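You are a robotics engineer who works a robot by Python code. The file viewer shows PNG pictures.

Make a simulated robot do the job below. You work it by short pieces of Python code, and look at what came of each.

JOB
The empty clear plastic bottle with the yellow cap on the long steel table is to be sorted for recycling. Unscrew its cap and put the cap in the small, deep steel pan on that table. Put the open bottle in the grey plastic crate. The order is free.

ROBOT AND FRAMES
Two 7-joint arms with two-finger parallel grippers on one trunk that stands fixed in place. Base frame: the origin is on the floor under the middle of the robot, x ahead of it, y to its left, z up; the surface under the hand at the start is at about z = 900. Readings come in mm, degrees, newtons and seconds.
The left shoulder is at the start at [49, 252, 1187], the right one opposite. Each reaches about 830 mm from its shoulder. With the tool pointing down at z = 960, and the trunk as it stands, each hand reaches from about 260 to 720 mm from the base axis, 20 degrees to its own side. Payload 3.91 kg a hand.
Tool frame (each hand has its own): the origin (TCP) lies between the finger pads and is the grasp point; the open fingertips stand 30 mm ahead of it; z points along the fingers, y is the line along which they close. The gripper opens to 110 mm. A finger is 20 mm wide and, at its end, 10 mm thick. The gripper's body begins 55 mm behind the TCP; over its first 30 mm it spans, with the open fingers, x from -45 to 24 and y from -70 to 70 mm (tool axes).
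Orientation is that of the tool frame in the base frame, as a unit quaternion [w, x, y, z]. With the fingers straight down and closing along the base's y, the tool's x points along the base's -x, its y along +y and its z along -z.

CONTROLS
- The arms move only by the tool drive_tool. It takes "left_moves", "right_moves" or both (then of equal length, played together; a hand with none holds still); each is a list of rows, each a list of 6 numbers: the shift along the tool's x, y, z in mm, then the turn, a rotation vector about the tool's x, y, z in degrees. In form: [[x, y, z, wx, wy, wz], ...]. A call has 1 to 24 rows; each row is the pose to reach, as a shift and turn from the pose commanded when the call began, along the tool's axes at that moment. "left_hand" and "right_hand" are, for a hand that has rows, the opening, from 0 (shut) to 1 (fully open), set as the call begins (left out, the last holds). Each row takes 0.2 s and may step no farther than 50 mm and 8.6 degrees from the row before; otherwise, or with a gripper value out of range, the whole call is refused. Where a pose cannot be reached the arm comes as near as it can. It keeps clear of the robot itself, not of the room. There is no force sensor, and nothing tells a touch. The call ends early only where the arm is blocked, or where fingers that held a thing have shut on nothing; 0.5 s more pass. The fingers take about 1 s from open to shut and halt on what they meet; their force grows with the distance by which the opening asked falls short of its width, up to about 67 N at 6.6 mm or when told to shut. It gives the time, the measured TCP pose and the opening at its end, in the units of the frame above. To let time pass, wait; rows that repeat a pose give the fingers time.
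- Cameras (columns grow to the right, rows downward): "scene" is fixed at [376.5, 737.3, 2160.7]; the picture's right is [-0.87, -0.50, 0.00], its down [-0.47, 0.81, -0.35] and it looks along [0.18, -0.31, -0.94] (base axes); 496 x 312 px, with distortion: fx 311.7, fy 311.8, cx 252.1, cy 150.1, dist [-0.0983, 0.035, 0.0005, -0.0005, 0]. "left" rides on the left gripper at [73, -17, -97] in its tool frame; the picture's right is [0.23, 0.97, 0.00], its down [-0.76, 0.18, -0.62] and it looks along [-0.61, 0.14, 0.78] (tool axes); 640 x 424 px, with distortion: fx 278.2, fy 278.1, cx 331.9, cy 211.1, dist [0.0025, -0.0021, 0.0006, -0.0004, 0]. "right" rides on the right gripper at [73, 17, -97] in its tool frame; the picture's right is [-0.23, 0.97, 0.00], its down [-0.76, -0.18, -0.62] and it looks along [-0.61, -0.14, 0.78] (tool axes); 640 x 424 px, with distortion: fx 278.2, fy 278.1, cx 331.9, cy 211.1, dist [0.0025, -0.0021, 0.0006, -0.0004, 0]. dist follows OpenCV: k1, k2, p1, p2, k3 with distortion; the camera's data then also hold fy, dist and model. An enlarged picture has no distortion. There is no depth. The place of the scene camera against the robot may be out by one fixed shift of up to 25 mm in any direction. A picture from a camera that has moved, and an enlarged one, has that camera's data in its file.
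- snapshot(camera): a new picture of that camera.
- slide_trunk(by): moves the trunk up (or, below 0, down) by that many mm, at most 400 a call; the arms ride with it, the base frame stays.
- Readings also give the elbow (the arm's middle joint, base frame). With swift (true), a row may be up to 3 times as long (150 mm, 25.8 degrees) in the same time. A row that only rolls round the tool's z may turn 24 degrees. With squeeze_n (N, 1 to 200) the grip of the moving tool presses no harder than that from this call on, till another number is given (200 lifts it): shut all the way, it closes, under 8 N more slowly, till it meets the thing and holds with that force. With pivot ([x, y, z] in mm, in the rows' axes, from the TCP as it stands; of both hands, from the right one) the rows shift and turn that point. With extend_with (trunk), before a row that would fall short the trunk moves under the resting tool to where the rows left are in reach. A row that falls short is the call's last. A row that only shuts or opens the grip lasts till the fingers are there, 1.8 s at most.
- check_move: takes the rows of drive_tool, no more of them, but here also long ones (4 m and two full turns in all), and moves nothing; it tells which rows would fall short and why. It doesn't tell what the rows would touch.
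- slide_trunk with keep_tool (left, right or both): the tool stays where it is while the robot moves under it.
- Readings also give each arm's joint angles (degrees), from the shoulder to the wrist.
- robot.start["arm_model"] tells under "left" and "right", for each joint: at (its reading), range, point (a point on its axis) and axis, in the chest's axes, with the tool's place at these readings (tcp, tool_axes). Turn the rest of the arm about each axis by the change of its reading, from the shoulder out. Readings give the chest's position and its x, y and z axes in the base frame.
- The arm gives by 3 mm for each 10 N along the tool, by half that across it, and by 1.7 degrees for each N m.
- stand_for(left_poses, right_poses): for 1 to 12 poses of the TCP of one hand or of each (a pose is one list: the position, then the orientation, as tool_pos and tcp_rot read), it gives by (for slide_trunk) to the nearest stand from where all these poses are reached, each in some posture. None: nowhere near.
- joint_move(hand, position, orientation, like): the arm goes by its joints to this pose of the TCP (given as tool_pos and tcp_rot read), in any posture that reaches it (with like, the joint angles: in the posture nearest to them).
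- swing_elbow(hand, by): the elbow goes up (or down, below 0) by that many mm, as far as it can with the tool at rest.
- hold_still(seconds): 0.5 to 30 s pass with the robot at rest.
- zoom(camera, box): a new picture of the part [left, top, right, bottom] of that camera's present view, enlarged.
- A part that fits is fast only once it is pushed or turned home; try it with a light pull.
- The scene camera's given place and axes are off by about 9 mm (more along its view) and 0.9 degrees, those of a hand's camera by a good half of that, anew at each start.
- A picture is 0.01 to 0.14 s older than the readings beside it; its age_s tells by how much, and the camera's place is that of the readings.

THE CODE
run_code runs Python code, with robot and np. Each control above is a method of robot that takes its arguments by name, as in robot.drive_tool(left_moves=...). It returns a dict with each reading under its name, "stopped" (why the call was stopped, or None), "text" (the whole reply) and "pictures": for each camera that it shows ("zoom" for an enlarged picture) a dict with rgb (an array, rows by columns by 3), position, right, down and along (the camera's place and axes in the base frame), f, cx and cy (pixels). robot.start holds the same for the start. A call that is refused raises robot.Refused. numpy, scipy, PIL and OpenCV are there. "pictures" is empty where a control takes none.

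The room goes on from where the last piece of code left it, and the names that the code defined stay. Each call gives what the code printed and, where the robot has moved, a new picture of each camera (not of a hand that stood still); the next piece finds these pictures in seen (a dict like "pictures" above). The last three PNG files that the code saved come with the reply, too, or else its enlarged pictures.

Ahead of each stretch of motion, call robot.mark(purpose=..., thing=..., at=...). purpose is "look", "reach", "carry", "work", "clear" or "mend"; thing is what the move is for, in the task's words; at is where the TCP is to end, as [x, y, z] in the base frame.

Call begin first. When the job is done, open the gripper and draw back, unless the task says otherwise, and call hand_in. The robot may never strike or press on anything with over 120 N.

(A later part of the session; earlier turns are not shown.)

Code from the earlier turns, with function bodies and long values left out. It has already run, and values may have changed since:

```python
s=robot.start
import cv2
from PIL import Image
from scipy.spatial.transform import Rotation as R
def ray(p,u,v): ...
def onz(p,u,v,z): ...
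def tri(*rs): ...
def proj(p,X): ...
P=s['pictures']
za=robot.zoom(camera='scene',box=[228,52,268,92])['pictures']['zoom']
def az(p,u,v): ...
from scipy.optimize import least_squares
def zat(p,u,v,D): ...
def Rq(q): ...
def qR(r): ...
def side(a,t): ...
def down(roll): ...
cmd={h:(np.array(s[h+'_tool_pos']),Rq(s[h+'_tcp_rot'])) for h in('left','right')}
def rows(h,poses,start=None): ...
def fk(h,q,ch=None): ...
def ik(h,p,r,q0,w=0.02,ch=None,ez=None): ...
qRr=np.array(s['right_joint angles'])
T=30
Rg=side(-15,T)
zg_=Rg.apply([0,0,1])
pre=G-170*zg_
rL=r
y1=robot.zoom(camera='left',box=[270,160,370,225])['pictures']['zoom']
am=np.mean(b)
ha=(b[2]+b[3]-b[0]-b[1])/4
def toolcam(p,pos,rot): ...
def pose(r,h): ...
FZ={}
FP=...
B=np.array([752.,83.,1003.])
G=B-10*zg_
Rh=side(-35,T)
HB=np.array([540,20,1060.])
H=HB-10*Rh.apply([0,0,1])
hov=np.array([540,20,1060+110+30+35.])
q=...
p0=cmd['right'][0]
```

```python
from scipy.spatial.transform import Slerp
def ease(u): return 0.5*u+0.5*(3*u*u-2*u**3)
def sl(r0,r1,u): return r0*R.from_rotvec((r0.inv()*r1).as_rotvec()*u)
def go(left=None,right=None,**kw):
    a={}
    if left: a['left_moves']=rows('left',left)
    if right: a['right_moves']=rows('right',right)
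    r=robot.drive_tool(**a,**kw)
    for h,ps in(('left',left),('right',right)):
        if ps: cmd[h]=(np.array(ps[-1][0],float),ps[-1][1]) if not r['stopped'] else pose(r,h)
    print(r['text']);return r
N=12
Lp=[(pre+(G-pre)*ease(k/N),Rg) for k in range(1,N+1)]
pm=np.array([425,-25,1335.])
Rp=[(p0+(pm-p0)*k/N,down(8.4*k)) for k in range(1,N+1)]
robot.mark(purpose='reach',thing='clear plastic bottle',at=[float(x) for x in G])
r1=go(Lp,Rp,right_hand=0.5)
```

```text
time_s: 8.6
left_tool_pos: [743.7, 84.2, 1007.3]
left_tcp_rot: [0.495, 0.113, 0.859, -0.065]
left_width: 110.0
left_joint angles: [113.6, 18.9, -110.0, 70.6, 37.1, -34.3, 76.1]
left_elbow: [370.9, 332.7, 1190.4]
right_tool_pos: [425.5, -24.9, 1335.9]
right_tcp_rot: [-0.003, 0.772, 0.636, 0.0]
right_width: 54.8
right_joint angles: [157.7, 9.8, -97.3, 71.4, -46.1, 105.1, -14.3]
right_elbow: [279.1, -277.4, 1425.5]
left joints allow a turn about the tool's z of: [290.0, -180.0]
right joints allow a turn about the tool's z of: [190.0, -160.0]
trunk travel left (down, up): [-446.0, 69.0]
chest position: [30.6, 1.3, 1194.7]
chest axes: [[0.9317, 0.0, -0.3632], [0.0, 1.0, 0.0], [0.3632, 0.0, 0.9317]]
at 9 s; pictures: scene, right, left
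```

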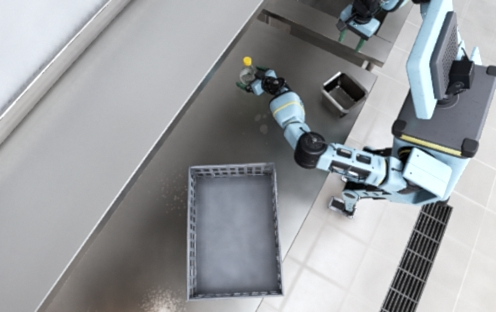

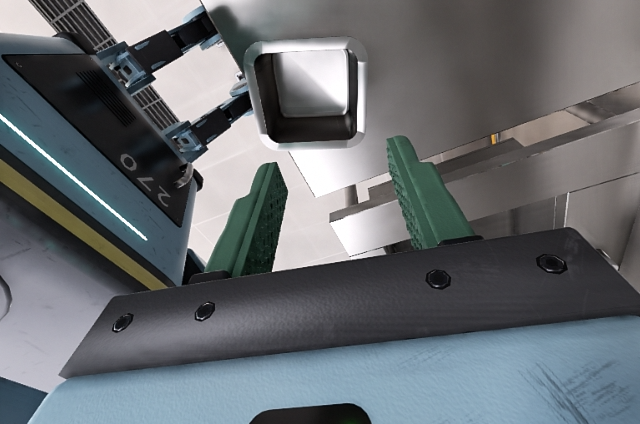

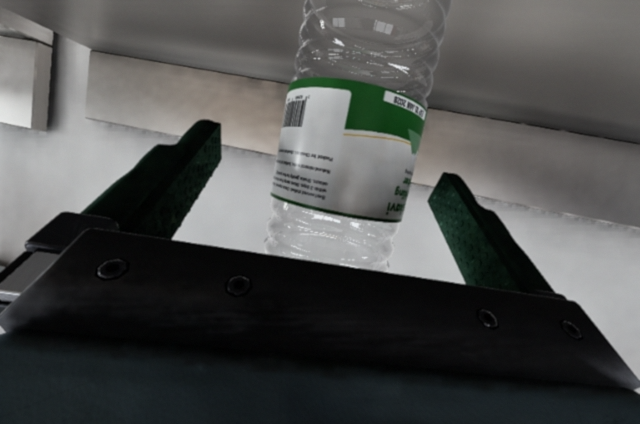

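```python
pl=seen['left'];pr1=seen['right']
b=[az(pl,*uv) for uv in [(288,90),(271,194),(427,108),(402,218)]];print(b)
am2=np.mean(b);ha2=(b[2]+b[3]-b[0]-b[1])/4
for rad in (31,31.5,32,32.5):
    c2=pl['position'][:2]+rad/np.sin(np.radians(ha2))*np.array([np.cos(np.radians(am2)),np.sin(np.radians(am2))])
    c1=y1['position'][:2]+rad/np.sin(np.radians(ha))*np.array([np.cos(np.radians(am)),np.sin(np.radians(am))])
    print(rad,c1,c2,'tool',pose(r1,'left')[1].inv().apply(np.r_[c2,1003]-pose(r1,'left')[0]))
pan2=robot.zoom(camera='right',box=[215,28,405,158])['pictures']['zoom']
w=robot.zoom(camera='scene',box=[222,48,302,108])['pictures']['zoom']
```

```text
[np.float64(-19.862701459750824), np.float64(-19.72552468100872), np.float64(7.155060794454686), np.float64(7.342286474934677)]
31 [748.9  85. ] [755.1  84.3] tool [-1.8  3.1 11.7]
31.5 [753.2  84.3] [757.2  84.1] tool [-2.8  3.4 13.5]
32 [757.5  83.5] [759.3  83.8] tool [-3.9  3.7 15.3]
32.5 [761.9  82.7] [761.5  83.6] tool [-5.   4.  17.1]
at 9 s; pictures: 033_zoom.png, 034_zoom.png
```

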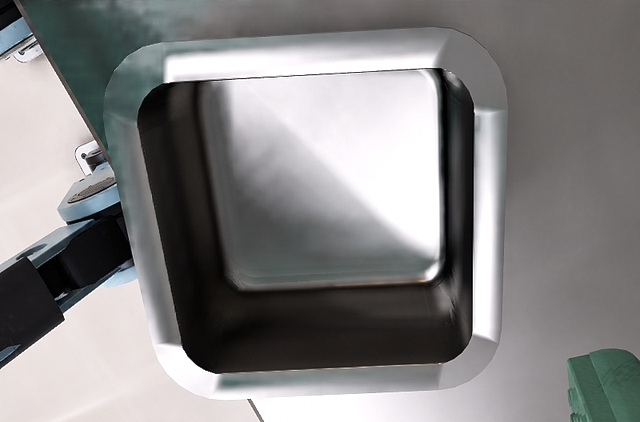

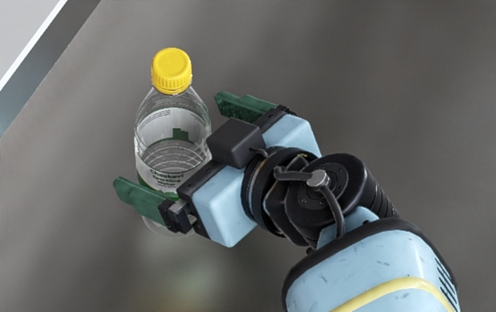

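```python
hd=np.array([np.cos(np.radians(-15)),np.sin(np.radians(-15)),0])
G2=G+11*hd+Rg.apply([0,2.5,0])+[0,0,-3]
robot.mark(purpose='reach',thing='clear plastic bottle',at=[float(x) for x in G2])
r2=go([((G+G2)/2,Rg),(G2,Rg)])
r3=go([(G2,Rg)],left_hand=0,squeeze_n=45)
```

```text
time_s: 9.3
left_tool_pos: [754.6, 83.9, 1005.5]
left_tcp_rot: [0.495, 0.114, 0.859, -0.066]
left_width: 110.0
left_joint angles: [113.1, 17.4, -110.2, 66.7, 39.0, -32.3, 74.1]
left_elbow: [373.4, 322.2, 1188.6]
right_tool_pos: [425.3, -24.8, 1335.6]
right_tcp_rot: [-0.002, 0.771, 0.637, 0.0]
right_width: 54.8
right_joint angles: [157.7, 9.8, -97.2, 71.5, -46.2, 105.0, -14.4]
right_elbow: [279.1, -277.4, 1425.5]
left joints allow a turn about the tool's z of: [290.0, -180.0]
trunk travel left (down, up): [-446.0, 69.0]
chest position: [30.7, 1.2, 1194.7]
chest axes: [[0.9316, 0.0, -0.3634], [0.0, 1.0, 0.0001], [0.3634, -0.0001, 0.9316]]
time_s: 11.5
left_tool_pos: [754.1, 83.8, 1005.0]
left_tcp_rot: [0.495, 0.114, 0.859, -0.066]
left_width: 62.4
left_joint angles: [113.1, 17.4, -110.1, 66.8, 39.1, -32.3, 73.9]
left_elbow: [373.4, 322.2, 1188.6]
right_tool_pos: [425.2, -24.7, 1335.7]
right_tcp_rot: [-0.002, 0.771, 0.637, 0.0]
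right_width: 54.8
right_joint angles: [157.7, 9.8, -97.2, 71.5, -46.2, 105.0, -14.4]
right_elbow: [279.1, -277.4, 1425.5]
left joints allow a turn about the tool's z of: [290.0, -180.0]
trunk travel left (down, up): [-446.0, 69.0]
chest position: [30.6, 1.3, 1194.7]
chest axes: [[0.9317, 0.0, -0.3632], [0.0, 1.0, 0.0], [0.3632, 0.0, 0.9317]]
at 12 s; pictures: scene, left
```

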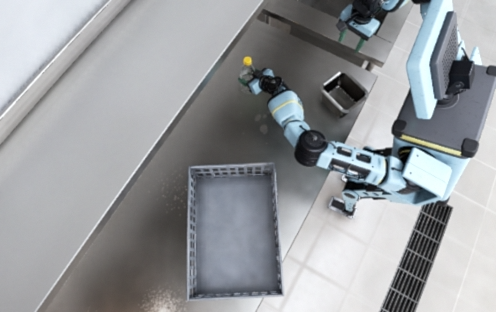

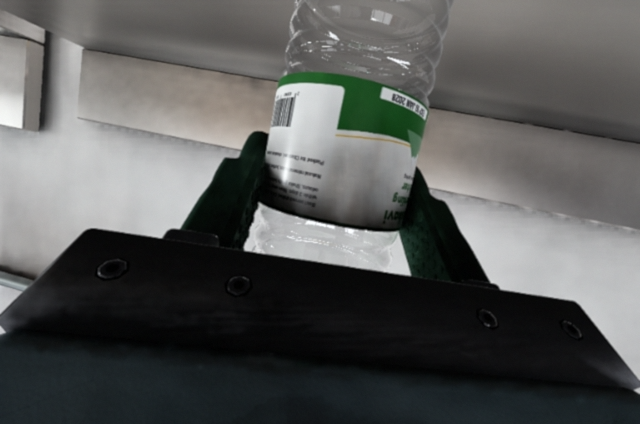

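```python
ref=seen['left'];refpose=pose(r3,'left')
b=[az(ref,*uv) for uv in [(277,88),(259,196),(431,108),(413,158)]];print(b)
am3=np.mean(b);ha3=(b[2]+b[3]-b[0]-b[1])/4
c3=ref['position'][:2]+32.4/np.sin(np.radians(ha3))*np.array([np.cos(np.radians(am3)),np.sin(np.radians(am3))])
print(c3,'h',(c3-refpose[0][:2])@hd[:2],'y',(c3-refpose[0][:2])@Rg.apply([0,1,0])[:2])
hd2=np.array([np.cos(np.radians(-35)),np.sin(np.radians(-35)),0])
HB=np.array([535,10,1060.]);H=HB-8*hd2
capTop=1060+(1114-1005)
hov=np.array([535,10,capTop+30+30.])
def bez(P,u):
    P=[np.array(p,float) for p in P]
    while len(P)>1: P=[a+(b-a)*u for a,b in zip(P,P[1:])]
    return P[0]
N=21
Lp=[];Rp=[]
for k in range(1,N+1):
    u=ease(min(1,k/17))
    Lp.append((bez([G2,G2+[0,0,70],H+[70,20,0],H],u),side(-15-20*u*u*(3-2*u),T)))
    Rp.append((bez([pm,[hov[0],hov[1],1325],hov],ease(k/N)),down(100.8+8.5*k)))
roll=100.8+8.5*N
c=robot.check_move(left_moves=rows('left',Lp),right_moves=rows('right',Rp))['text'];print(c)
if c.startswith('every'):
    robot.mark(purpose='carry',thing='clear plastic bottle',at=[float(x) for x in H])
    r4=go(Lp,Rp)
```

```text
[np.float64(-21.849332965546346), np.float64(-21.88514806956395), np.float64(7.9533099517320975), np.float64(6.8342999337938)]
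[761.5  82.2] h 7.504786998090975 y 0.3974095570361583
every row is in reach
time_s: 16.2
left_tool_pos: [528.3, 15.7, 1059.8]
left_tcp_rot: [0.477, 0.261, 0.826, -0.15]
left_width: 62.0
left_joint angles: [121.0, 32.1, -106.9, 119.7, 29.0, -49.7, 83.0]
left_elbow: [343.0, 402.4, 1227.8]
right_tool_pos: [533.9, 11.1, 1228.7]
right_tcp_rot: [-0.001, -0.645, 0.764, 0.0]
right_width: 54.8
right_joint angles: [151.9, -4.7, -122.6, 53.7, -37.7, 91.1, 146.1]
right_elbow: [308.8, -200.6, 1389.9]
left joints allow a turn about the tool's z of: [310.0, -180.0]
right joints allow a turn about the tool's z of: [30.0, -330.0]
trunk travel left (down, up): [-446.0, 69.0]
chest position: [30.7, 1.3, 1194.8]
chest axes: [[0.9317, 0.0, -0.3631], [0.0, 1.0, 0.0], [0.3631, 0.0, 0.9317]]
at 16 s; pictures: scene, right, left
```

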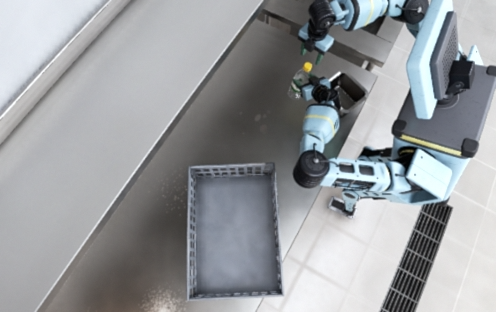

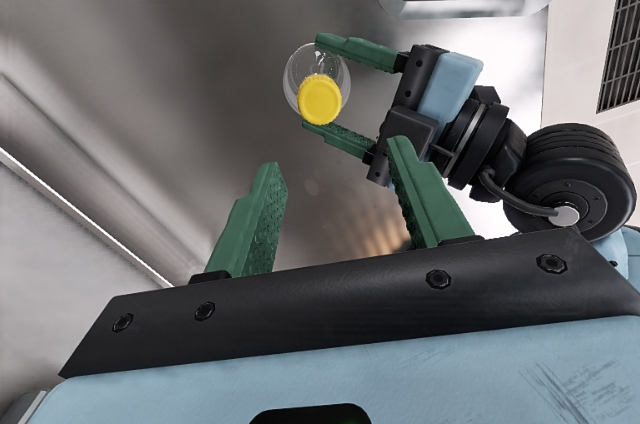

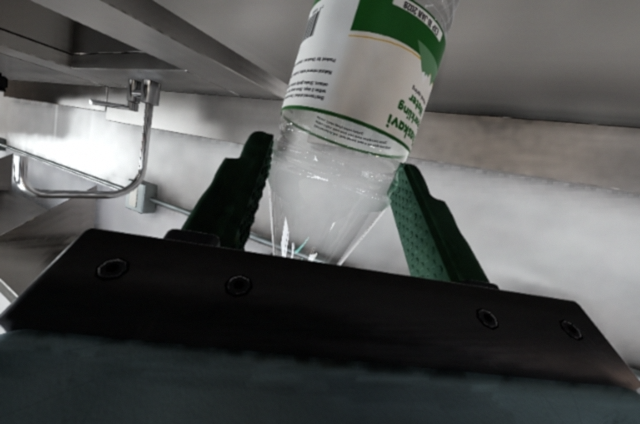

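```python
l4=seen['left'];rr4=seen['right']
v1=robot.zoom(camera='right',box=[250,20,430,170]);print(v1['text']);v1=v1['pictures']['zoom']
v2=robot.zoom(camera='scene',box=[270,50,350,120])['pictures']['zoom']
v3=robot.zoom(camera='left',box=[150,0,560,280])['pictures']['zoom']
```

```text
2.81 times; it has an f, cx and cy of its own
at 16 s; pictures: 041_zoom.png, 042_zoom.png, 043_zoom.png
```

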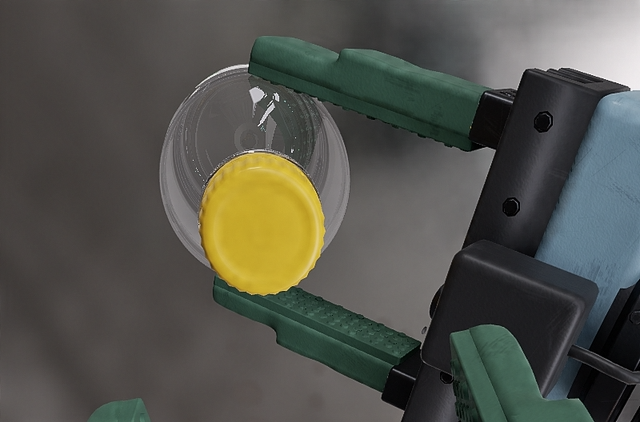

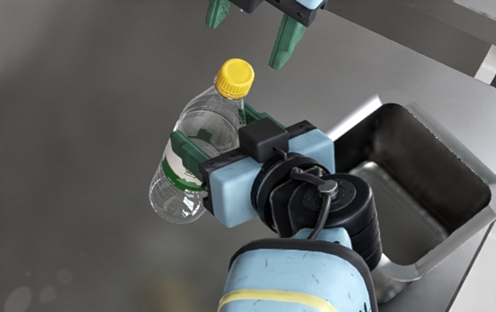

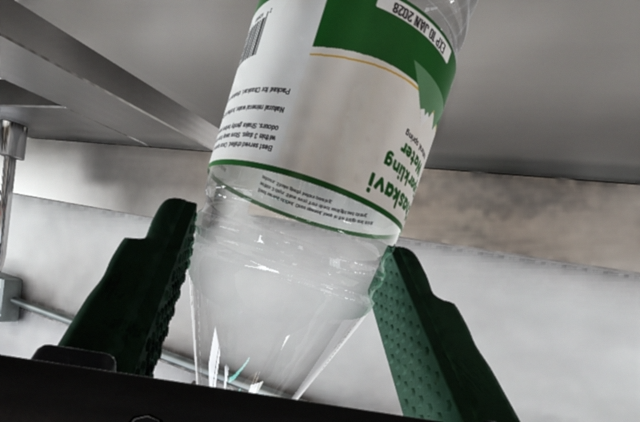

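```python
sn=robot.snapshot(camera='left');print(sn['text'])
a=cv2.cvtColor(l4['rgb'],cv2.COLOR_RGB2GRAY)[10:150,290:440].astype(np.float32);b=cv2.cvtColor(sn['pictures']['left']['rgb'],cv2.COLOR_RGB2GRAY)[10:150,290:440].astype(np.float32)
print('shift',cv2.phaseCorrelate(a,b))
def linedist(o,d,c,ax):
    n=np.cross(d,ax);return abs((c-o)@n)/np.linalg.norm(n)
def circ(o,d,c,ax):
    X=o+d*((c-o)@ax)/(d@ax);return np.linalg.norm(X-c)
def circd(o,d,c,ax,rad):
    e1=np.cross(ax,[1,0,0]);e1/=np.linalg.norm(e1);e2=np.cross(ax,e1);t=np.linspace(0,2*np.pi,1440)
    X=c+rad*(np.outer(np.cos(t),e1)+np.outer(np.sin(t),e2));return np.linalg.norm(np.cross(X-o,d),axis=1).min()
def res(x):
    c=x[:3];ax=np.array([x[3],x[4],1.]);ax/=np.linalg.norm(ax)  # c = centre at label top
    e=[linedist(*ray(v3,*uv),c,ax)-32.4 for uv in [(252,18),(210,160),(456,68),(399,232)]]
    e+=[circd(*ray(v3,*uv),c,ax,32.4) for uv in [(250,168),(310,180),(360,203)]]
    cap=c+ax*105.5;o,d=ray(v1,263,229);e+=list(0.3*np.cross(cap-o,d))
    o,d=ray(v1,255,178);e+=list(0.3*np.cross(c+ax*20-o,d))
    return np.array(e)
o=least_squares(res,[545,5,1030,0,0],diff_step=None,x_scale=[1,1,1,.01,.01]);print(o.x[:3],o.x[3:]*57.3,o.fun)
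c=o.x[:3];ax=np.r_[o.x[3:],1];ax/=np.linalg.norm(ax)
pL,RL=pose(r4,'left')
print('cap',c+105.5*ax,'base',c-108*ax,'shoulder tool',RL.inv().apply(c+26*ax-pL),'ax tool',RL.inv().apply(ax)*100,'ax h,y',ax@hd2*57.3,ax@RL.apply([0,1,0])*57.3)
o_,d1=ray(v1,200,225);_,d2=ray(v1,326,230);print('cap dist',15.8/np.sin(np.arccos(d1@d2)/2));
o_,d=ray(v1,263,229);print(o_+d*15.8/np.sin(np.arccos(d1@d2)/2))
# scene view, offset taken from the first known cap position
o0,d0=ray(za,241.5,60);X0=np.array([761.5,83.5,1114]);off=X0-(o0+d0*((X0-o0)@d0));print('off',off)
os_,ds=ray(v2,238,72);print(tri((os_+off,ds),ray(v1,263,229)))
os_,ds=ray(v2,177,198);print(tri((os_+off,ds),ray(v1,250,135)))
```

```text
taken
shift ((0.024235514913073075, -0.010332952144082697), 0.9919460021124946)
[ 546.6    3.9 1026.5] [-5.8 -5.4] [ 0.3 -0.3 -0.1  0.4  0.6  0.5  0.  -0.5  0.3  0.  -1.   0.3 -0.1]
cap [ 536.    -5.9 1131. ] base [557.4  14.  919.5] shoulder tool [-3.9 -2.7 22. ] ax tool [-84.4 -13.3 -52. ] ax h,y -1.6326413097037014 -7.592253586571327
cap dist 211.95820584355943
[ 535.9   -5.7 1124.1]
off [-21.2   9.6 -14.5]
(array([ 535.4,   -6.1, 1125.6]), [np.float64(0.3), np.float64(0.3)])
(array([557.7,   8.2, 909. ]), [np.float64(0.7), np.float64(0.7)])
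at 16 s; pictures: none, as the robot has not moved
```

```python
u1=robot.zoom(camera='right',box=[275,25,365,145])['pictures']['zoom']
u2=robot.zoom(camera='left',box=[235,95,445,235])['pictures']['zoom']
u3=robot.zoom(camera='scene',box=[280,60,322,104])['pictures']['zoom']
def fitb(p,sil,top,x0):
    def res(x):
        c=x[:3];ax=np.array([x[3],x[4],1.]);ax/=np.linalg.norm(ax)
        return np.array([linedist(*ray(p,*uv),c,ax)-32.4 for uv in sil]+[circd(*ray(p,*uv),c,ax,32.4) for uv in top])
    o=least_squares(res,x0,x_scale=[1,1,1,.01,.01]);return o.x[:3],o.x[3:]*57.3,o.fun
print(fitb(ref,[(277,88),(259,196),(431,108),(417,158)],[(300,216),(335,226),(370,231)],[761,82,1008,0,0]))
print(fitb(v3,[(252,18),(210,160),(456,68),(399,232)],[(250,168),(310,180),(360,203)],[546,4,1026,0,0]))
```

```text
(array([ 763. ,   81.5, 1007.7]), array([ 4.2, -2. ]), array([ 0.1, -0. , -0.1,  0. ,  0.3,  0.1,  0.2]))
(array([ 546.4,    4.4, 1026.7]), array([-5.6, -4.7]), array([ 0.1, -0. ,  0.1, -0.1,  0.4,  0.5,  0.2]))
at 16 s; pictures: 045_zoom.png, 046_zoom.png, 047_zoom.png
```

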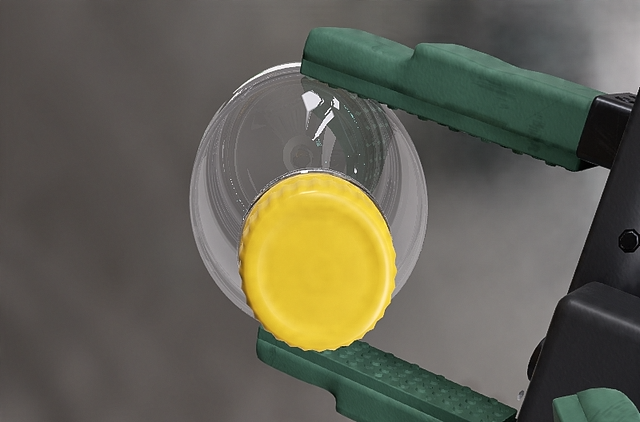

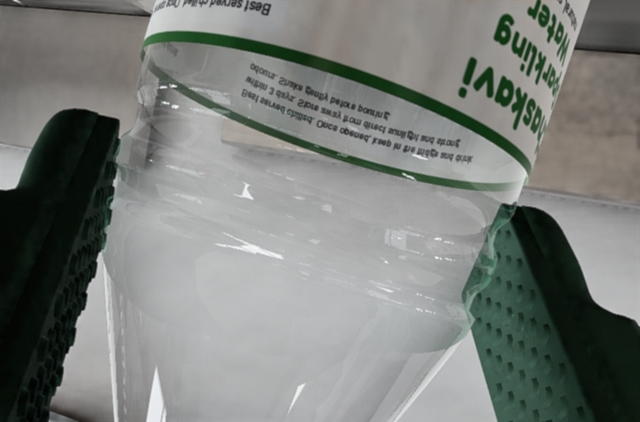

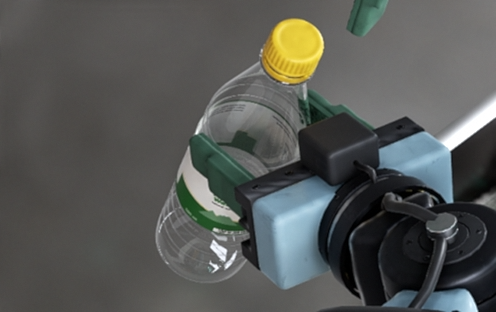

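```python
c=np.array([546.4,4.2,1026.6]);ax=np.array([np.tan(np.radians(-5.7)),np.tan(np.radians(-4.9)),1]);ax/=np.linalg.norm(ax)
w=np.cross(ax,[0,0,1]);Rfix=R.from_rotvec(w/np.linalg.norm(w)*np.arcsin(np.linalg.norm(w)))
Rz=R.from_rotvec([0,0,-5],degrees=True)
cN=np.array([570,38,1008.])
pL,RL=pose(r4,'left')
Rset=Rz*Rfix*RL;pset=cN+(Rz*Rfix).apply(pL-c);print(pset)
q,e=ik('left',pset,Rset,np.array(r4['left_joint angles']));print(q,e,fk('left',q)[2][3:6])
Rn=side(-42,20);Gn=np.array([570,38,988.])
q,e=ik('left',Gn,Rn,q);print(q,e,fk('left',q)[2][3:6])
for nm,(p,r_) in dict(set=(pset,Rset),new=(Gn,Rn)).items():
    print(nm,[p+r_.apply(x) for x in([24,-70,-55],[24,-70,-100],[95,-40,-120],[100,-17,-97])])
print(ik('right',np.array([570,38,1132.]),down(295),np.array(r4['right_joint angles'])))
print(ik('right',np.array([570,38,1180.]),down(295),np.array(r4['right_joint angles'])))
print('pan outer',[onz(pan2,*uv,1005) for uv in[(490,42),(440,27),(508,105),(122,62),(178,385),(485,375)]])
```

```text
[ 556.5   53.6 1041.7]
[ 122.5   38.6 -112.1  113.1   37.1  -29.2   75.6] 0.005956442667295135 [[ 323.5  437.7 1231. ]
 [ 380.6  356.9 1203.1]
 [ 440.8  166.7 1141.3]]
[ 99.8  38.2 -99.5 108.9   3.8 -30.7  80.9] 0.009751499815139944 [[ 322.5  434.1 1127.2]
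 [ 377.9  352.4 1098.6]
 [ 437.3  157.4 1053. ]]
set [array([ 467.1,   39.3, 1059.1]), array([ 439.7,   66.1, 1082.7]), array([ 413. ,  119.1, 1029.6]), array([ 439.3,  124.2, 1010.4])]
new [array([478.7,  26.1, 984.3]), array([447.2,  54.4, 999.6]), array([435.3, 105.5, 939.8]), array([465.5, 109.2, 927.2])]
(array([ 141.3,  -11.3, -128.2,   46.9,  -38.5,   83.6,  159.5]), np.float64(0.001965799854817765))
(array([ 143.1,  -13.1, -126.7,   39.1,  -37.6,   91. ,  157. ]), np.float64(0.006133902709131436))
pan outer [array([ 468.8,  -20.4, 1005. ]), array([ 452.2,   -7.2, 1005. ]), array([ 467.8,  -45.1, 1005. ]), array([ 327.5,   35.2, 1005. ]), array([ 270.4,  -97.1, 1005. ]), array([ 416., -156., 1005.])]
at 16 s; pictures: none, as the robot has not moved
```

```python
N=7;Lp=[];Rp=[];hov2=np.array([570,38,1190.]);pR0=cmd['right'][0]
pc,Rc0=cmd['left']
for k in range(1,N+1):
    u=ease(min(1,k/5));v=ease(max(0,(k-2)/5))
    Rk=sl(R.identity(),Rz*Rfix,u);ck=np.r_[(c+(cN-c)*u)[:2],c[2]+(cN[2]-c[2])*v]
    Lp.append((ck+Rk.apply(pL-c)+(pc-pL),Rk*Rc0))
    Rp.append((pR0+(hov2-pR0)*ease(k/N),down(roll+(297-roll)*k/N)))
roll=297
robot.mark(purpose='mend',thing='clear plastic bottle',at=[float(x) for x in Lp[-1][0]])
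r5=go(Lp,Rp)
t1=robot.zoom(camera='left',box=[150,0,560,280])['pictures']['zoom']
t2=robot.zoom(camera='right',box=[250,50,430,200])['pictures']['zoom']
t3=robot.zoom(camera='scene',box=[262,55,332,110])['pictures']['zoom']
```

```text
time_s: 18.8
left_tool_pos: [555.8, 52.0, 1042.7]
left_tcp_rot: [0.437, 0.269, 0.831, -0.215]
left_width: 62.0
left_joint angles: [121.9, 38.5, -111.3, 112.9, 37.7, -29.7, 74.6]
left_elbow: [325.1, 435.3, 1228.4]
right_tool_pos: [568.7, 38.0, 1189.1]
right_tcp_rot: [0.0, -0.522, 0.853, 0.002]
right_width: 54.8
right_joint angles: [136.9, -10.9, -106.8, 36.4, -57.6, 98.2, 162.9]
right_elbow: [341.5, -161.2, 1319.9]
left joints allow a turn about the tool's z of: [320.0, -190.0]
right joints allow a turn about the tool's z of: [0.0, -330.0]
trunk travel left (down, up): [-446.0, 69.0]
chest position: [29.8, 0.2, 1194.7]
chest axes: [[0.9327, 0.0, -0.3608], [0.0, 1.0, 0.0], [0.3608, 0.0, 0.9327]]
at 19 s; pictures: scene, right, left, 049_zoom.png, 050_zoom.png, 051_zoom.png
```

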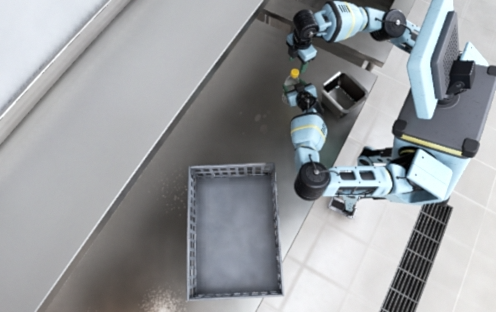

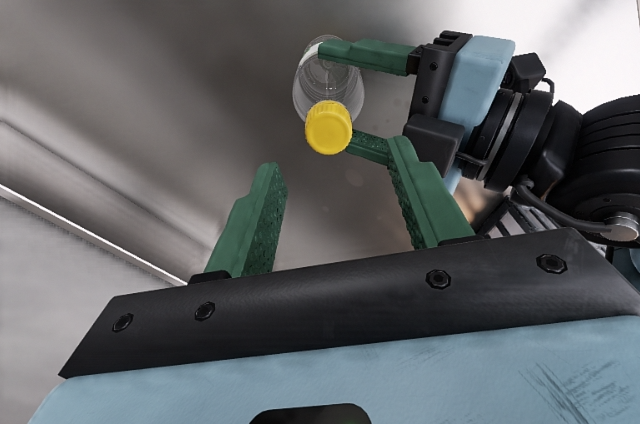

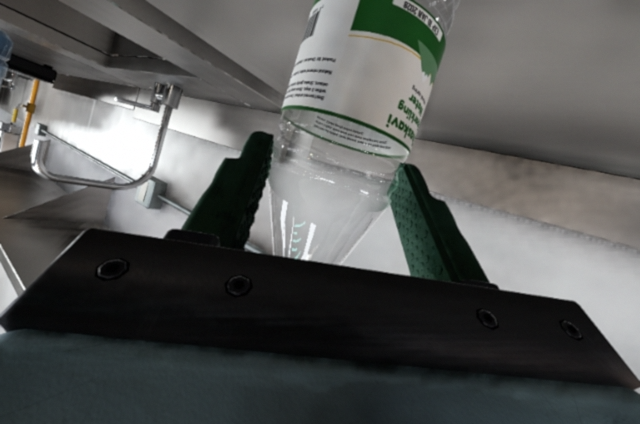

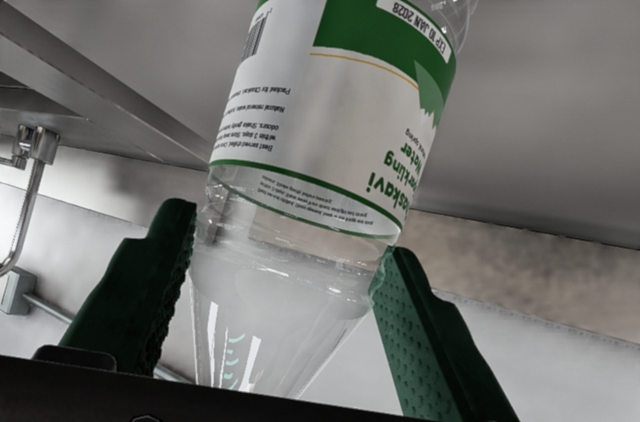

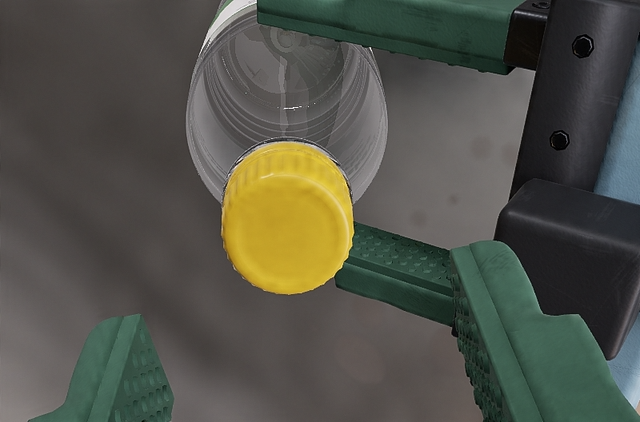

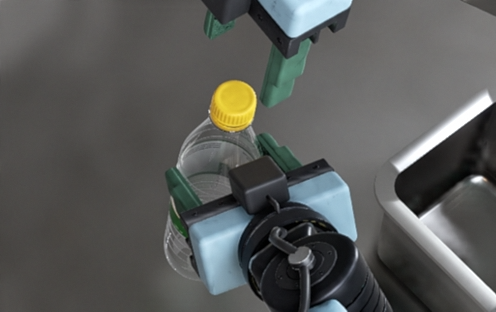

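```python
os_,ds=ray(t3,234,97);print('cap',tri((os_+off,ds),ray(t2,288,235)))
print('base centre',onz(t2,286,40,905),'cap at 1114',onz(t2,288,235,1114))
print(fitb(t1,[(252,18),(210,160),(456,68),(399,232)],[(250,168),(310,180),(360,203)],[570,38,1008,0,0]))
o_,d1=ray(t2,222,228);_,d2=ray(t2,354,228);D=15.8/np.sin(np.arccos(d1@d2)/2);o_,d=ray(t2,288,230);print(o_+d*D)
print([az(t2,*uv) for uv in[(187,120),(388,118),(222,225),(354,225)]])
a=cv2.cvtColor(v3['rgb'],cv2.COLOR_RGB2GRAY)[10:200,250:420].astype(np.float32);b=cv2.cvtColor(t1['rgb'],cv2.COLOR_RGB2GRAY)[10:200,250:420].astype(np.float32)
print('shift',cv2.phaseCorrelate(a,b));print(cmd['left'][0])
```

```text
cap (array([ 569.8,   36.8, 1110.6]), [np.float64(0.7), np.float64(0.7)])
base centre [568.9  33.8 905. ] cap at 1114 [ 568.2   35.8 1114. ]
(array([ 570.3,   38.7, 1008.2]), array([0.2, 0.1]), array([ 0.1, -0. ,  0.1, -0.1,  0.4,  0.5,  0.2]))
[ 569.7   37.4 1105.9]
[np.float64(24.658761027192252), np.float64(72.67525532879714), np.float64(36.7547625433176), np.float64(60.9048842634112)]
shift ((-0.018805358746448064, -0.06991027482804668), 0.9693824525232668)
[ 556.7   52.5 1041.9]
at 19 s; pictures: none, as the robot has not moved
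```

```python
Rn=side(-42,20);hd3=np.array([np.cos(np.radians(-42)),np.sin(np.radians(-42)),0])
Gn=np.array([570.3,38.5,988.])+1*hd3
robot.mark(purpose='mend',thing='clear plastic bottle',at=[float(x) for x in Gn])
pc,Rc0=cmd['left']
r6=go([(pc,Rc0)],left_hand=0.85)
```

```text
time_s: 19.6
left_tool_pos: [556.9, 52.6, 1041.7]
left_tcp_rot: [0.437, 0.27, 0.831, -0.216]
left_width: 93.3
left_joint angles: [121.7, 38.5, -111.2, 112.9, 37.5, -29.7, 74.7]
left_elbow: [325.1, 438.1, 1225.2]
right_tool_pos: [568.7, 38.0, 1189.2]
right_tcp_rot: [-0.001, -0.522, 0.853, 0.002]
right_width: 54.8
right_joint angles: [137.0, -10.8, -106.8, 36.5, -57.6, 98.2, 162.9]
right_elbow: [341.5, -161.2, 1319.9]
left joints allow a turn about the tool's z of: [320.0, -190.0]
trunk travel left (down, up): [-446.0, 69.0]
chest position: [30.0, 0.2, 1194.6]
chest axes: [[0.9325, 0.0, -0.3611], [0.0, 1.0, 0.0], [0.3611, 0.0, 0.9325]]
at 20 s; pictures: scene, left
```

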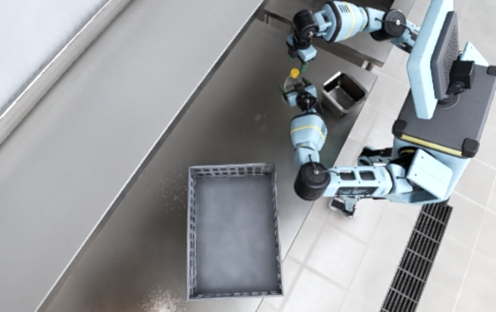

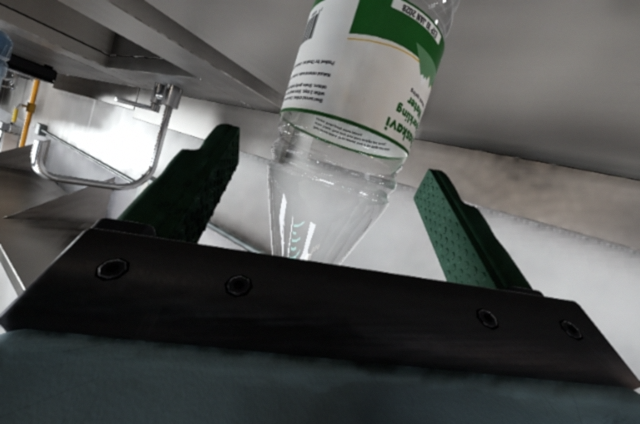

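```python
N=6
Lp=[(pc+(Gn-pc)*ease(k/N),sl(Rc0,Rn,ease(min(1,k/5)))) for k in range(1,N+1)]
r7=go(Lp)
t1=robot.zoom(camera='left',box=[150,0,560,280])['pictures']['zoom']
t2=robot.zoom(camera='right',box=[250,10,470,180])['pictures']['zoom']
t3=robot.zoom(camera='scene',box=[262,55,332,110])['pictures']['zoom']
```

```text
time_s: 21.1
left_tool_pos: [571.6, 37.5, 987.5]
left_tcp_rot: [0.535, 0.292, 0.765, -0.206]
left_width: 93.3
left_joint angles: [99.0, 38.2, -98.7, 108.6, 4.4, -30.8, 79.9]
left_elbow: [322.0, 434.1, 1127.2]
right_tool_pos: [568.6, 37.8, 1189.5]
right_tcp_rot: [-0.001, -0.522, 0.853, 0.002]
right_width: 54.8
right_joint angles: [137.1, -10.8, -106.8, 36.6, -57.6, 98.2, 162.9]
right_elbow: [344.3, -164.0, 1319.4]
left joints allow a turn about the tool's z of: [320.0, -200.0]
trunk travel left (down, up): [-446.0, 69.0]
chest position: [30.0, 0.2, 1194.6]
chest axes: [[0.9325, 0.0, -0.3612], [0.0, 1.0, 0.0], [0.3612, 0.0, 0.9325]]
at 21 s; pictures: scene, left, 056_zoom.png, 057_zoom.png, 058_zoom.png
```

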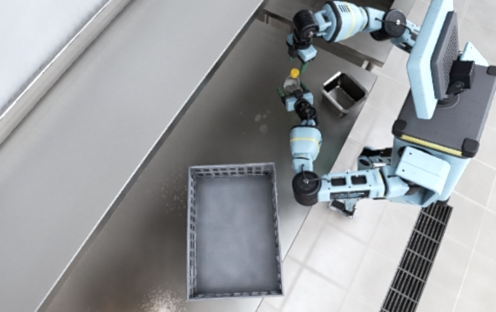

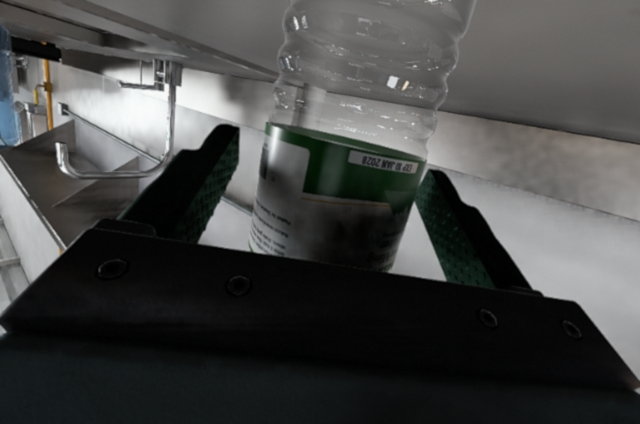

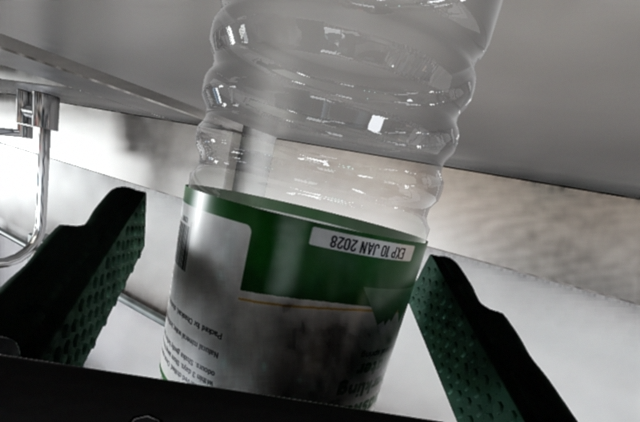

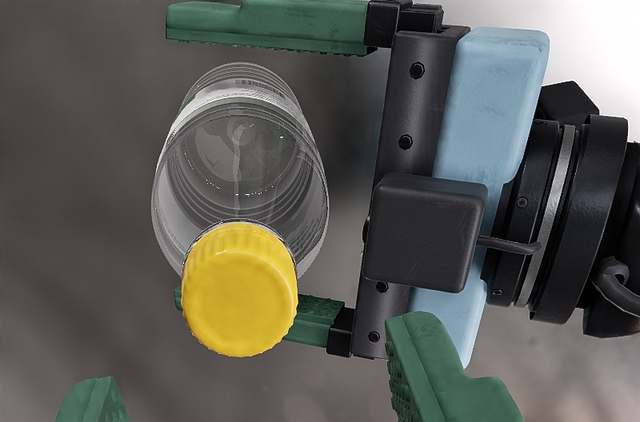

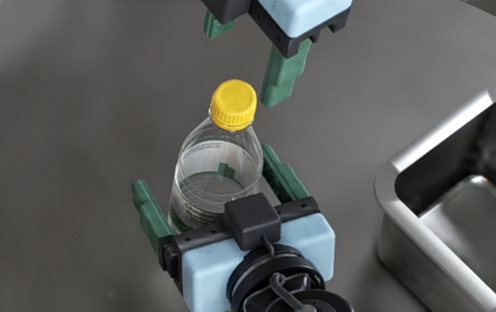

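```python
def axisxy(p,Lf,Rt,rad=32.4):
    a=np.mean([az(p,*uv) for uv in Lf]);b=np.mean([az(p,*uv) for uv in Rt]);m=np.radians((a+b)/2)
    return p['position'][:2]+rad/np.sin(np.radians(abs(b-a)/2))*np.array([np.cos(m),np.sin(m)])
c4=axisxy(t1,[(185,195),(162,360)],[(424,255),(376,400)]);pL,RL=pose(r7,'left')
dy=(c4-pL[:2])@RL.apply([0,1,0])[:2]
print(c4,'h',(c4-pL[:2])@hd3[:2],'y',dy,'label bot',zat(t1,310,213,np.linalg.norm(c4-t1['position'][:2])-32.4))
if abs(dy)<2.5:
    r8=go([(Gn+Rn.apply([0,dy-0.4,0]),Rn)],left_hand=0,squeeze_n=40)
    t1=robot.zoom(camera='left',box=[150,0,560,280])['pictures']['zoom']
    t2=robot.zoom(camera='right',box=[280,90,380,165])['pictures']['zoom']
    t3=robot.zoom(camera='scene',box=[275,52,320,84])['pictures']['zoom']
```

```text
[570.2  37.7] h -1.2249056046005868 y -0.8019800374375674 label bot 957.5683555488732
time_s: 22.3
left_tool_pos: [569.6, 36.7, 988.3]
left_tcp_rot: [0.537, 0.291, 0.765, -0.205]
left_width: 63.2
left_joint angles: [98.9, 38.0, -98.6, 108.7, 4.4, -30.9, 79.8]
left_elbow: [320.0, 435.3, 1126.0]
right_tool_pos: [568.6, 37.9, 1189.4]
right_tcp_rot: [-0.001, -0.522, 0.853, 0.002]
right_width: 54.8
right_joint angles: [137.0, -10.8, -106.8, 36.6, -57.6, 98.2, 162.9]
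right_elbow: [344.3, -164.0, 1319.4]
left joints allow a turn about the tool's z of: [320.0, -200.0]
trunk travel left (down, up): [-446.0, 69.0]
chest position: [30.0, 0.2, 1194.6]
chest axes: [[0.9325, 0.0, -0.3611], [0.0, 1.0, 0.0], [0.3611, 0.0, 0.9325]]
at 22 s; pictures: scene, left, 061_zoom.png, 062_zoom.png, 063_zoom.png
```

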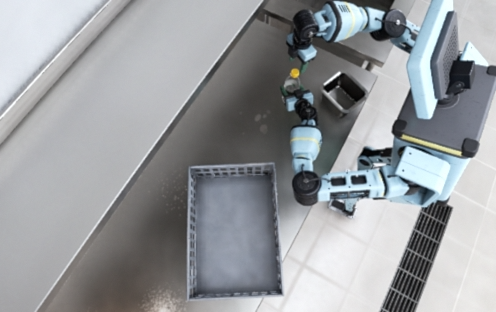

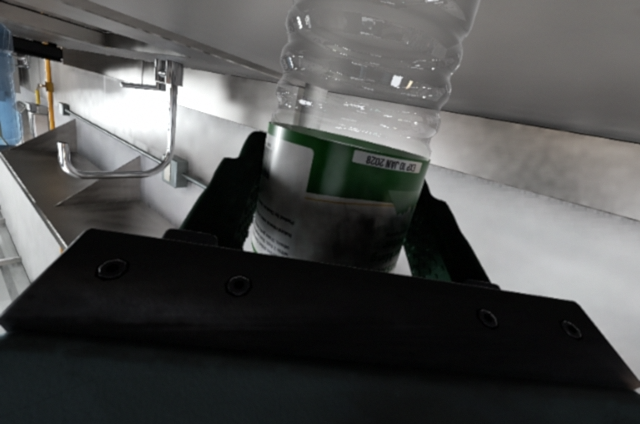

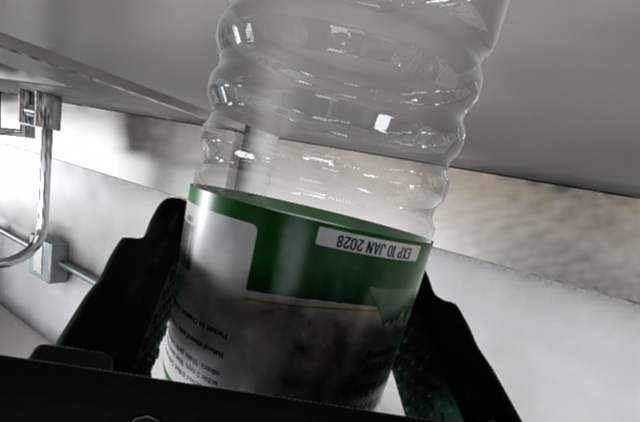

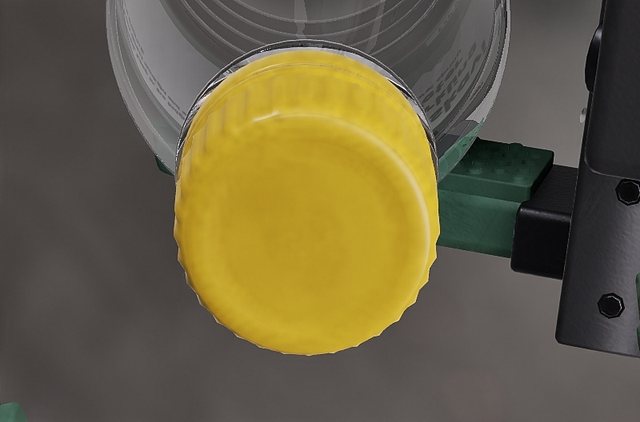

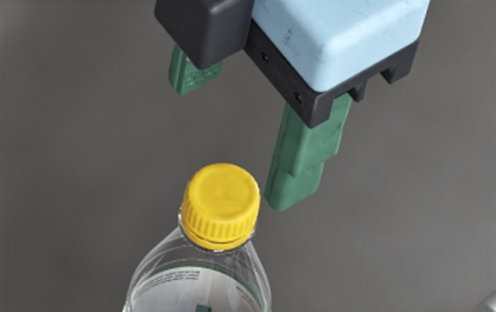

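```python
ref2=t1
pR,RR=pose(r8,'right');pL,RL=pose(r8,'left')
f1=robot.zoom(camera='right',box=[245,100,425,220])['pictures']['zoom']
f1t=toolcam(f1,pR,RR)
os_,ds=ray(t3,223,189);capm,_=tri((os_+off,ds),ray(t2,307,234));print('cap',capm,_,RR.inv().apply(capm-pR))
o_,d=ray(t2,307,234);n=RL.apply([0,1,0]);print('on left midplane',o_+d*((pL-o_)@n)/(d@n))
o_,d1=ray(t2,175,215);_,d2=ray(t2,439,222);
for rad in(15.5,15.8):
    D=rad/np.sin(np.arccos(d1@d2)/2);o_,d=ray(t2,307,218);print(rad,o_+d*D,RR.inv().apply(o_+d*D-pR))
t3o=dict(t3);t3o['position']=t3['position']+off
im=cv2.resize(t3['rgb'],None,fx=2,fy=2,interpolation=cv2.INTER_CUBIC)
for uv in proj(t3o,[pR+RR.apply([x,y,30]) for x in(-10,10) for y in(-27.4,27.4)]):
    cv2.drawMarker(im,(int(2*uv[0]),int(2*uv[1])),(255,0,0),cv2.MARKER_CROSS,10,1)
Image.fromarray(im).save('a.png')
im=f1['rgb'].copy()
for uv in proj(f1t,[[x,y,30] for x in(-10,10) for y in(-27.4,27.4)]):
    cv2.drawMarker(im,(int(uv[0]),int(uv[1])),(255,0,0),cv2.MARKER_CROSS,10,1)
Image.fromarray(im).save('b.png')
```

```text
cap [ 569.5   35.1 1111.4] [np.float64(0.8), np.float64(0.8)] [ 2.1 -2.4 78. ]
on left midplane [ 569.9   36.6 1106.6]
15.5 [ 568.1   34.5 1108.5] [ 3.3 -1.5 80.9]
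15.8 [ 569.1   35.5 1105.1] [ 1.9 -1.9 84.3]
at 22 s; pictures: a.png, b.png
```

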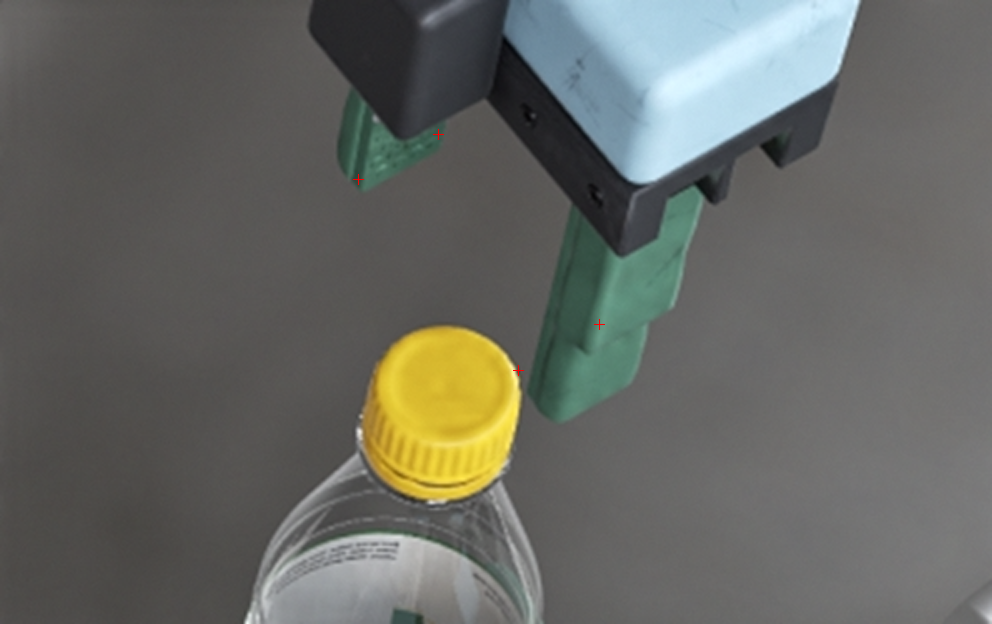

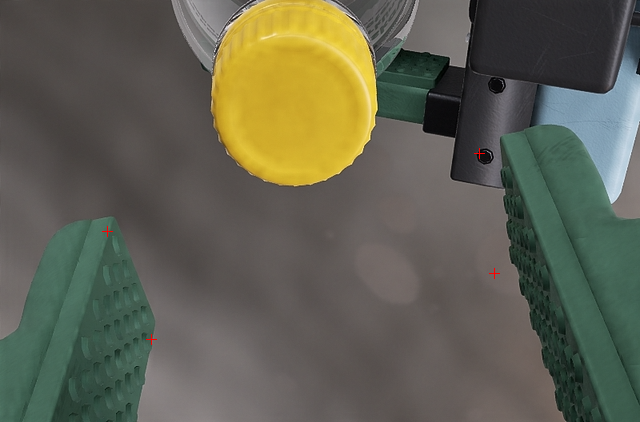

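```python
K0=np.array([569.5,36.2,1129.5]);pR0=cmd['right'][0]
robot.mark(purpose='reach',thing='yellow cap',at=[float(x) for x in K0])
N=5
r9=go(right=[(pR0+(K0-pR0)*ease(k/N),down(roll)) for k in range(1,N+1)])
f2=robot.zoom(camera='right',box=[255,110,425,222])['pictures']['zoom']
t3=robot.zoom(camera='scene',box=[275,55,320,87])['pictures']['zoom']
```

```text
time_s: 23.9
left_tool_pos: [569.5, 37.1, 988.3]
left_tcp_rot: [0.535, 0.292, 0.765, -0.206]
left_width: 61.3
left_joint angles: [98.9, 38.1, -98.6, 108.8, 4.5, -30.9, 79.8]
left_elbow: [320.0, 435.3, 1126.0]
right_tool_pos: [568.5, 36.6, 1130.5]
right_tcp_rot: [-0.001, -0.522, 0.853, 0.002]
right_width: 54.8
right_joint angles: [133.5, -6.5, -108.4, 47.8, -59.6, 90.4, 167.8]
right_elbow: [354.7, -187.8, 1303.8]
right joints allow a turn about the tool's z of: [0.0, -340.0]
trunk travel left (down, up): [-446.0, 69.0]
chest position: [30.0, 0.2, 1194.6]
chest axes: [[0.9325, 0.0, -0.3611], [0.0, 1.0, 0.0], [0.3611, 0.0, 0.9325]]
at 24 s; pictures: scene, right, 067_zoom.png, 068_zoom.png
```

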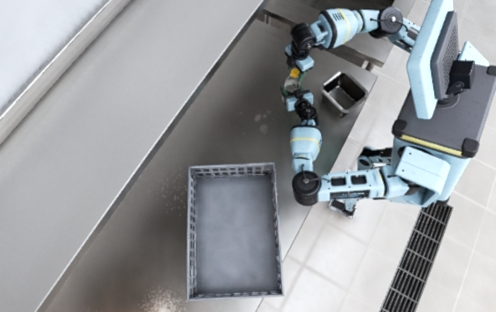

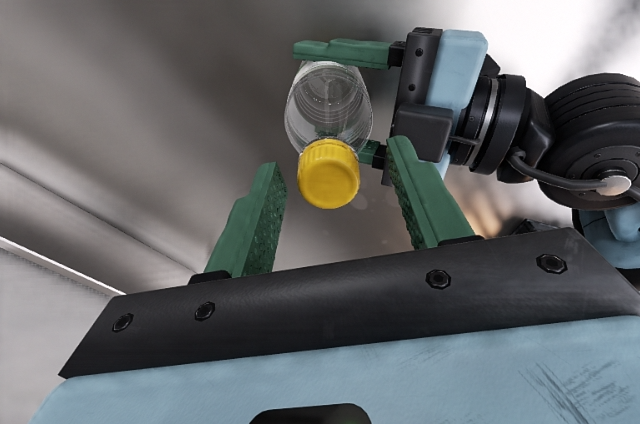

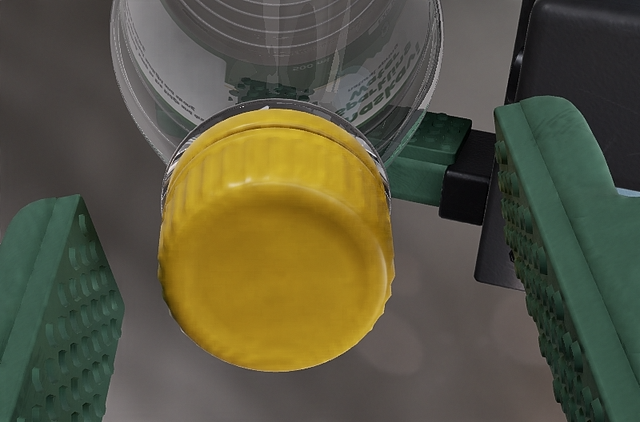

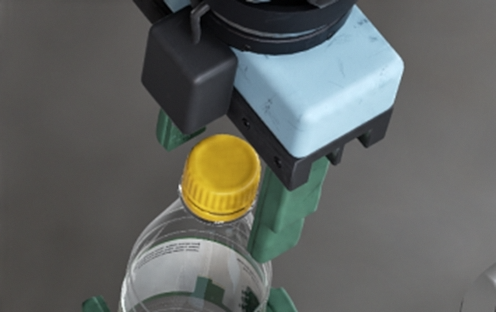

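```python
tc=[toolcam(P['right'],*pose(s,'right')),toolcam(pr1,*pose(r1,'right')),toolcam(rr4,*pose(r4,'right')),f1t,toolcam(f2,*pose(r9,'right'))]
for t in tc: print(t['position'],t['along']*100,t['right']*100)
Rm=R.from_matrix([np.stack([t['right'],t['down'],t['along']],1) for t in tc]).mean()
def camT(p,x):
    d=dict(p);M=(R.from_rotvec(x[3:6],degrees=True)*Rm).as_matrix()
    d.update(position=np.array([73,17,-97.])+x[:3],right=M[:,0],down=M[:,1],along=M[:,2]);return d
obs=[(FZ['right',i],uv,np.sign(X[0]),X[1]*54.85) for i,uv,X in FP['right']]+[(f2,(80,194),1,-27.4),(f2,(126,307),-1,-27.4),(f2,(494,107),1,27.4)]
def res(x):
    e=[]
    for p,uv,sx,y in obs:
        o,d=ray(camT(p,x),*uv);e+=list(np.cross(np.array([sx*x[6],y+np.sign(y)*x[7],30])-o,d)/0.2)
    return np.r_[e,x[:3]/3,x[3:6]/0.35,(x[6]-10)/1,x[7]/1]
o=least_squares(res,np.r_[np.zeros(6),10,0]);xc=o.x;print(xc,o.fun)
def capfit(p,pts,x):
    ct=camT(p,x)
    def rs(v): return [np.linalg.norm(onz(ct,*uv,v[2])[:2]-v[:2])-rad for uv in pts]
    for rad in(15.3,15.6,15.9):
        o=least_squares(rs,[0,0,20.]);print(rad,o.x,o.fun)
ptsB=[(158,268),(170,315),(205,355),(275,372),(340,355),(378,318),(394,275)]
ptsA=[(175,225),(186,277),(232,332),(308,355),(380,332),(425,281),(439,230)]
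for x in(xc,np.zeros(6)):
    capfit(f2,ptsB,x);capfit(t2,ptsA,x)
    oa,da=ray(camT(t2,x),307,234);ob,db=ray(camT(f2,x),275,277)
    pa,Ra=pose(r8,'right');pb,Rb=pose(r9,'right')
    X,e=tri((pa+Ra.apply(oa),Ra.apply(da)),(pb+Rb.apply(ob),Rb.apply(db)));print('tri',X,e,Rb.inv().apply(X-pb))
t1=robot.zoom(camera='left',box=[150,0,560,280])['pictures']['zoom']
```

```text
[ 75.5  16.2 -98.2] [-60.7 -14.3  78.2] [-22.7  97.4   0.2]
[ 72.4  16.  -97.7] [-60.7 -14.2  78.2] [-22.8  97.4   0. ]
[ 74.3  17.5 -98. ] [-60.6 -14.1  78.2] [-22.7  97.4   0.1]
[ 72.9  17.6 -97.3] [-60.7 -14.1  78.2] [-22.5  97.4   0. ]
[ 74.   18.1 -98.1] [-60.7 -14.1  78.2] [-22.6  97.4   0. ]
[-1.9 -2.  -1.1 -0.1 -0.1 -0.2  9.6  0.8] [ 0.2  0.3  0.3  0.3 -0.3  0.   0.3 -0.5  0.3  0.3  0.4  0.1  0.2  0.1
  0.1 -0.6  0.1 -0.3 -0.7 -0.  -0.3 -0.6 -0.7 -0.4 -0.2 -0.3 -0.6 -0.4
  0.8]
15.3 [-1.7 -3.4 17. ] [-0.1 -0.2  0.4 -0.  -0.1 -0.2  0.2]
15.6 [-3.1 -3.8 19.2] [-0.1 -0.2  0.4 -0.  -0.1 -0.2  0.3]
15.9 [-4.5 -4.1 21.5] [-0.1 -0.2  0.4 -0.  -0.1 -0.2  0.3]
15.3 [ 56.2  11.8 -98.1] [ 0.  0. -0. -0. -0.  0.  0.]
15.6 [ 55.9  11.8 -98.1] [ 0.  0.  0. -0.  0.  0.  0.]
15.9 [ 55.6  11.7 -98.1] [-0. -0. -0. -0. -0. -0. -0.]
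tri [ 570.1   34.4 1117.5] [np.float64(0.1), np.float64(0.1)] [ 1.3 -2.5 13. ]
15.3 [ 0.5 -1.9 18.2] [-0.1 -0.2  0.4 -0.  -0.1 -0.2  0.3]
15.6 [-0.9 -2.3 20.5] [-0.1 -0.2  0.4 -0.  -0.1 -0.2  0.3]
15.9 [-2.4 -2.6 22.7] [-0.1 -0.2  0.4 -0.  -0.1 -0.2  0.3]
15.3 [ 58.1  13.5 -97. ] [ 0. -0. -0. -0. -0. -0.  0.]
15.6 [ 57.8  13.4 -97. ] [ 0.  0.  0. -0.  0.  0.  0.]
15.9 [ 57.5  13.4 -97. ] [ 0. -0. -0. -0. -0. -0.  0.]
tri [ 567.6   32.9 1116.7] [np.float64(0.1), np.float64(0.1)] [ 3.7 -1.  13.8]
at 24 s; pictures: 070_zoom.png
```

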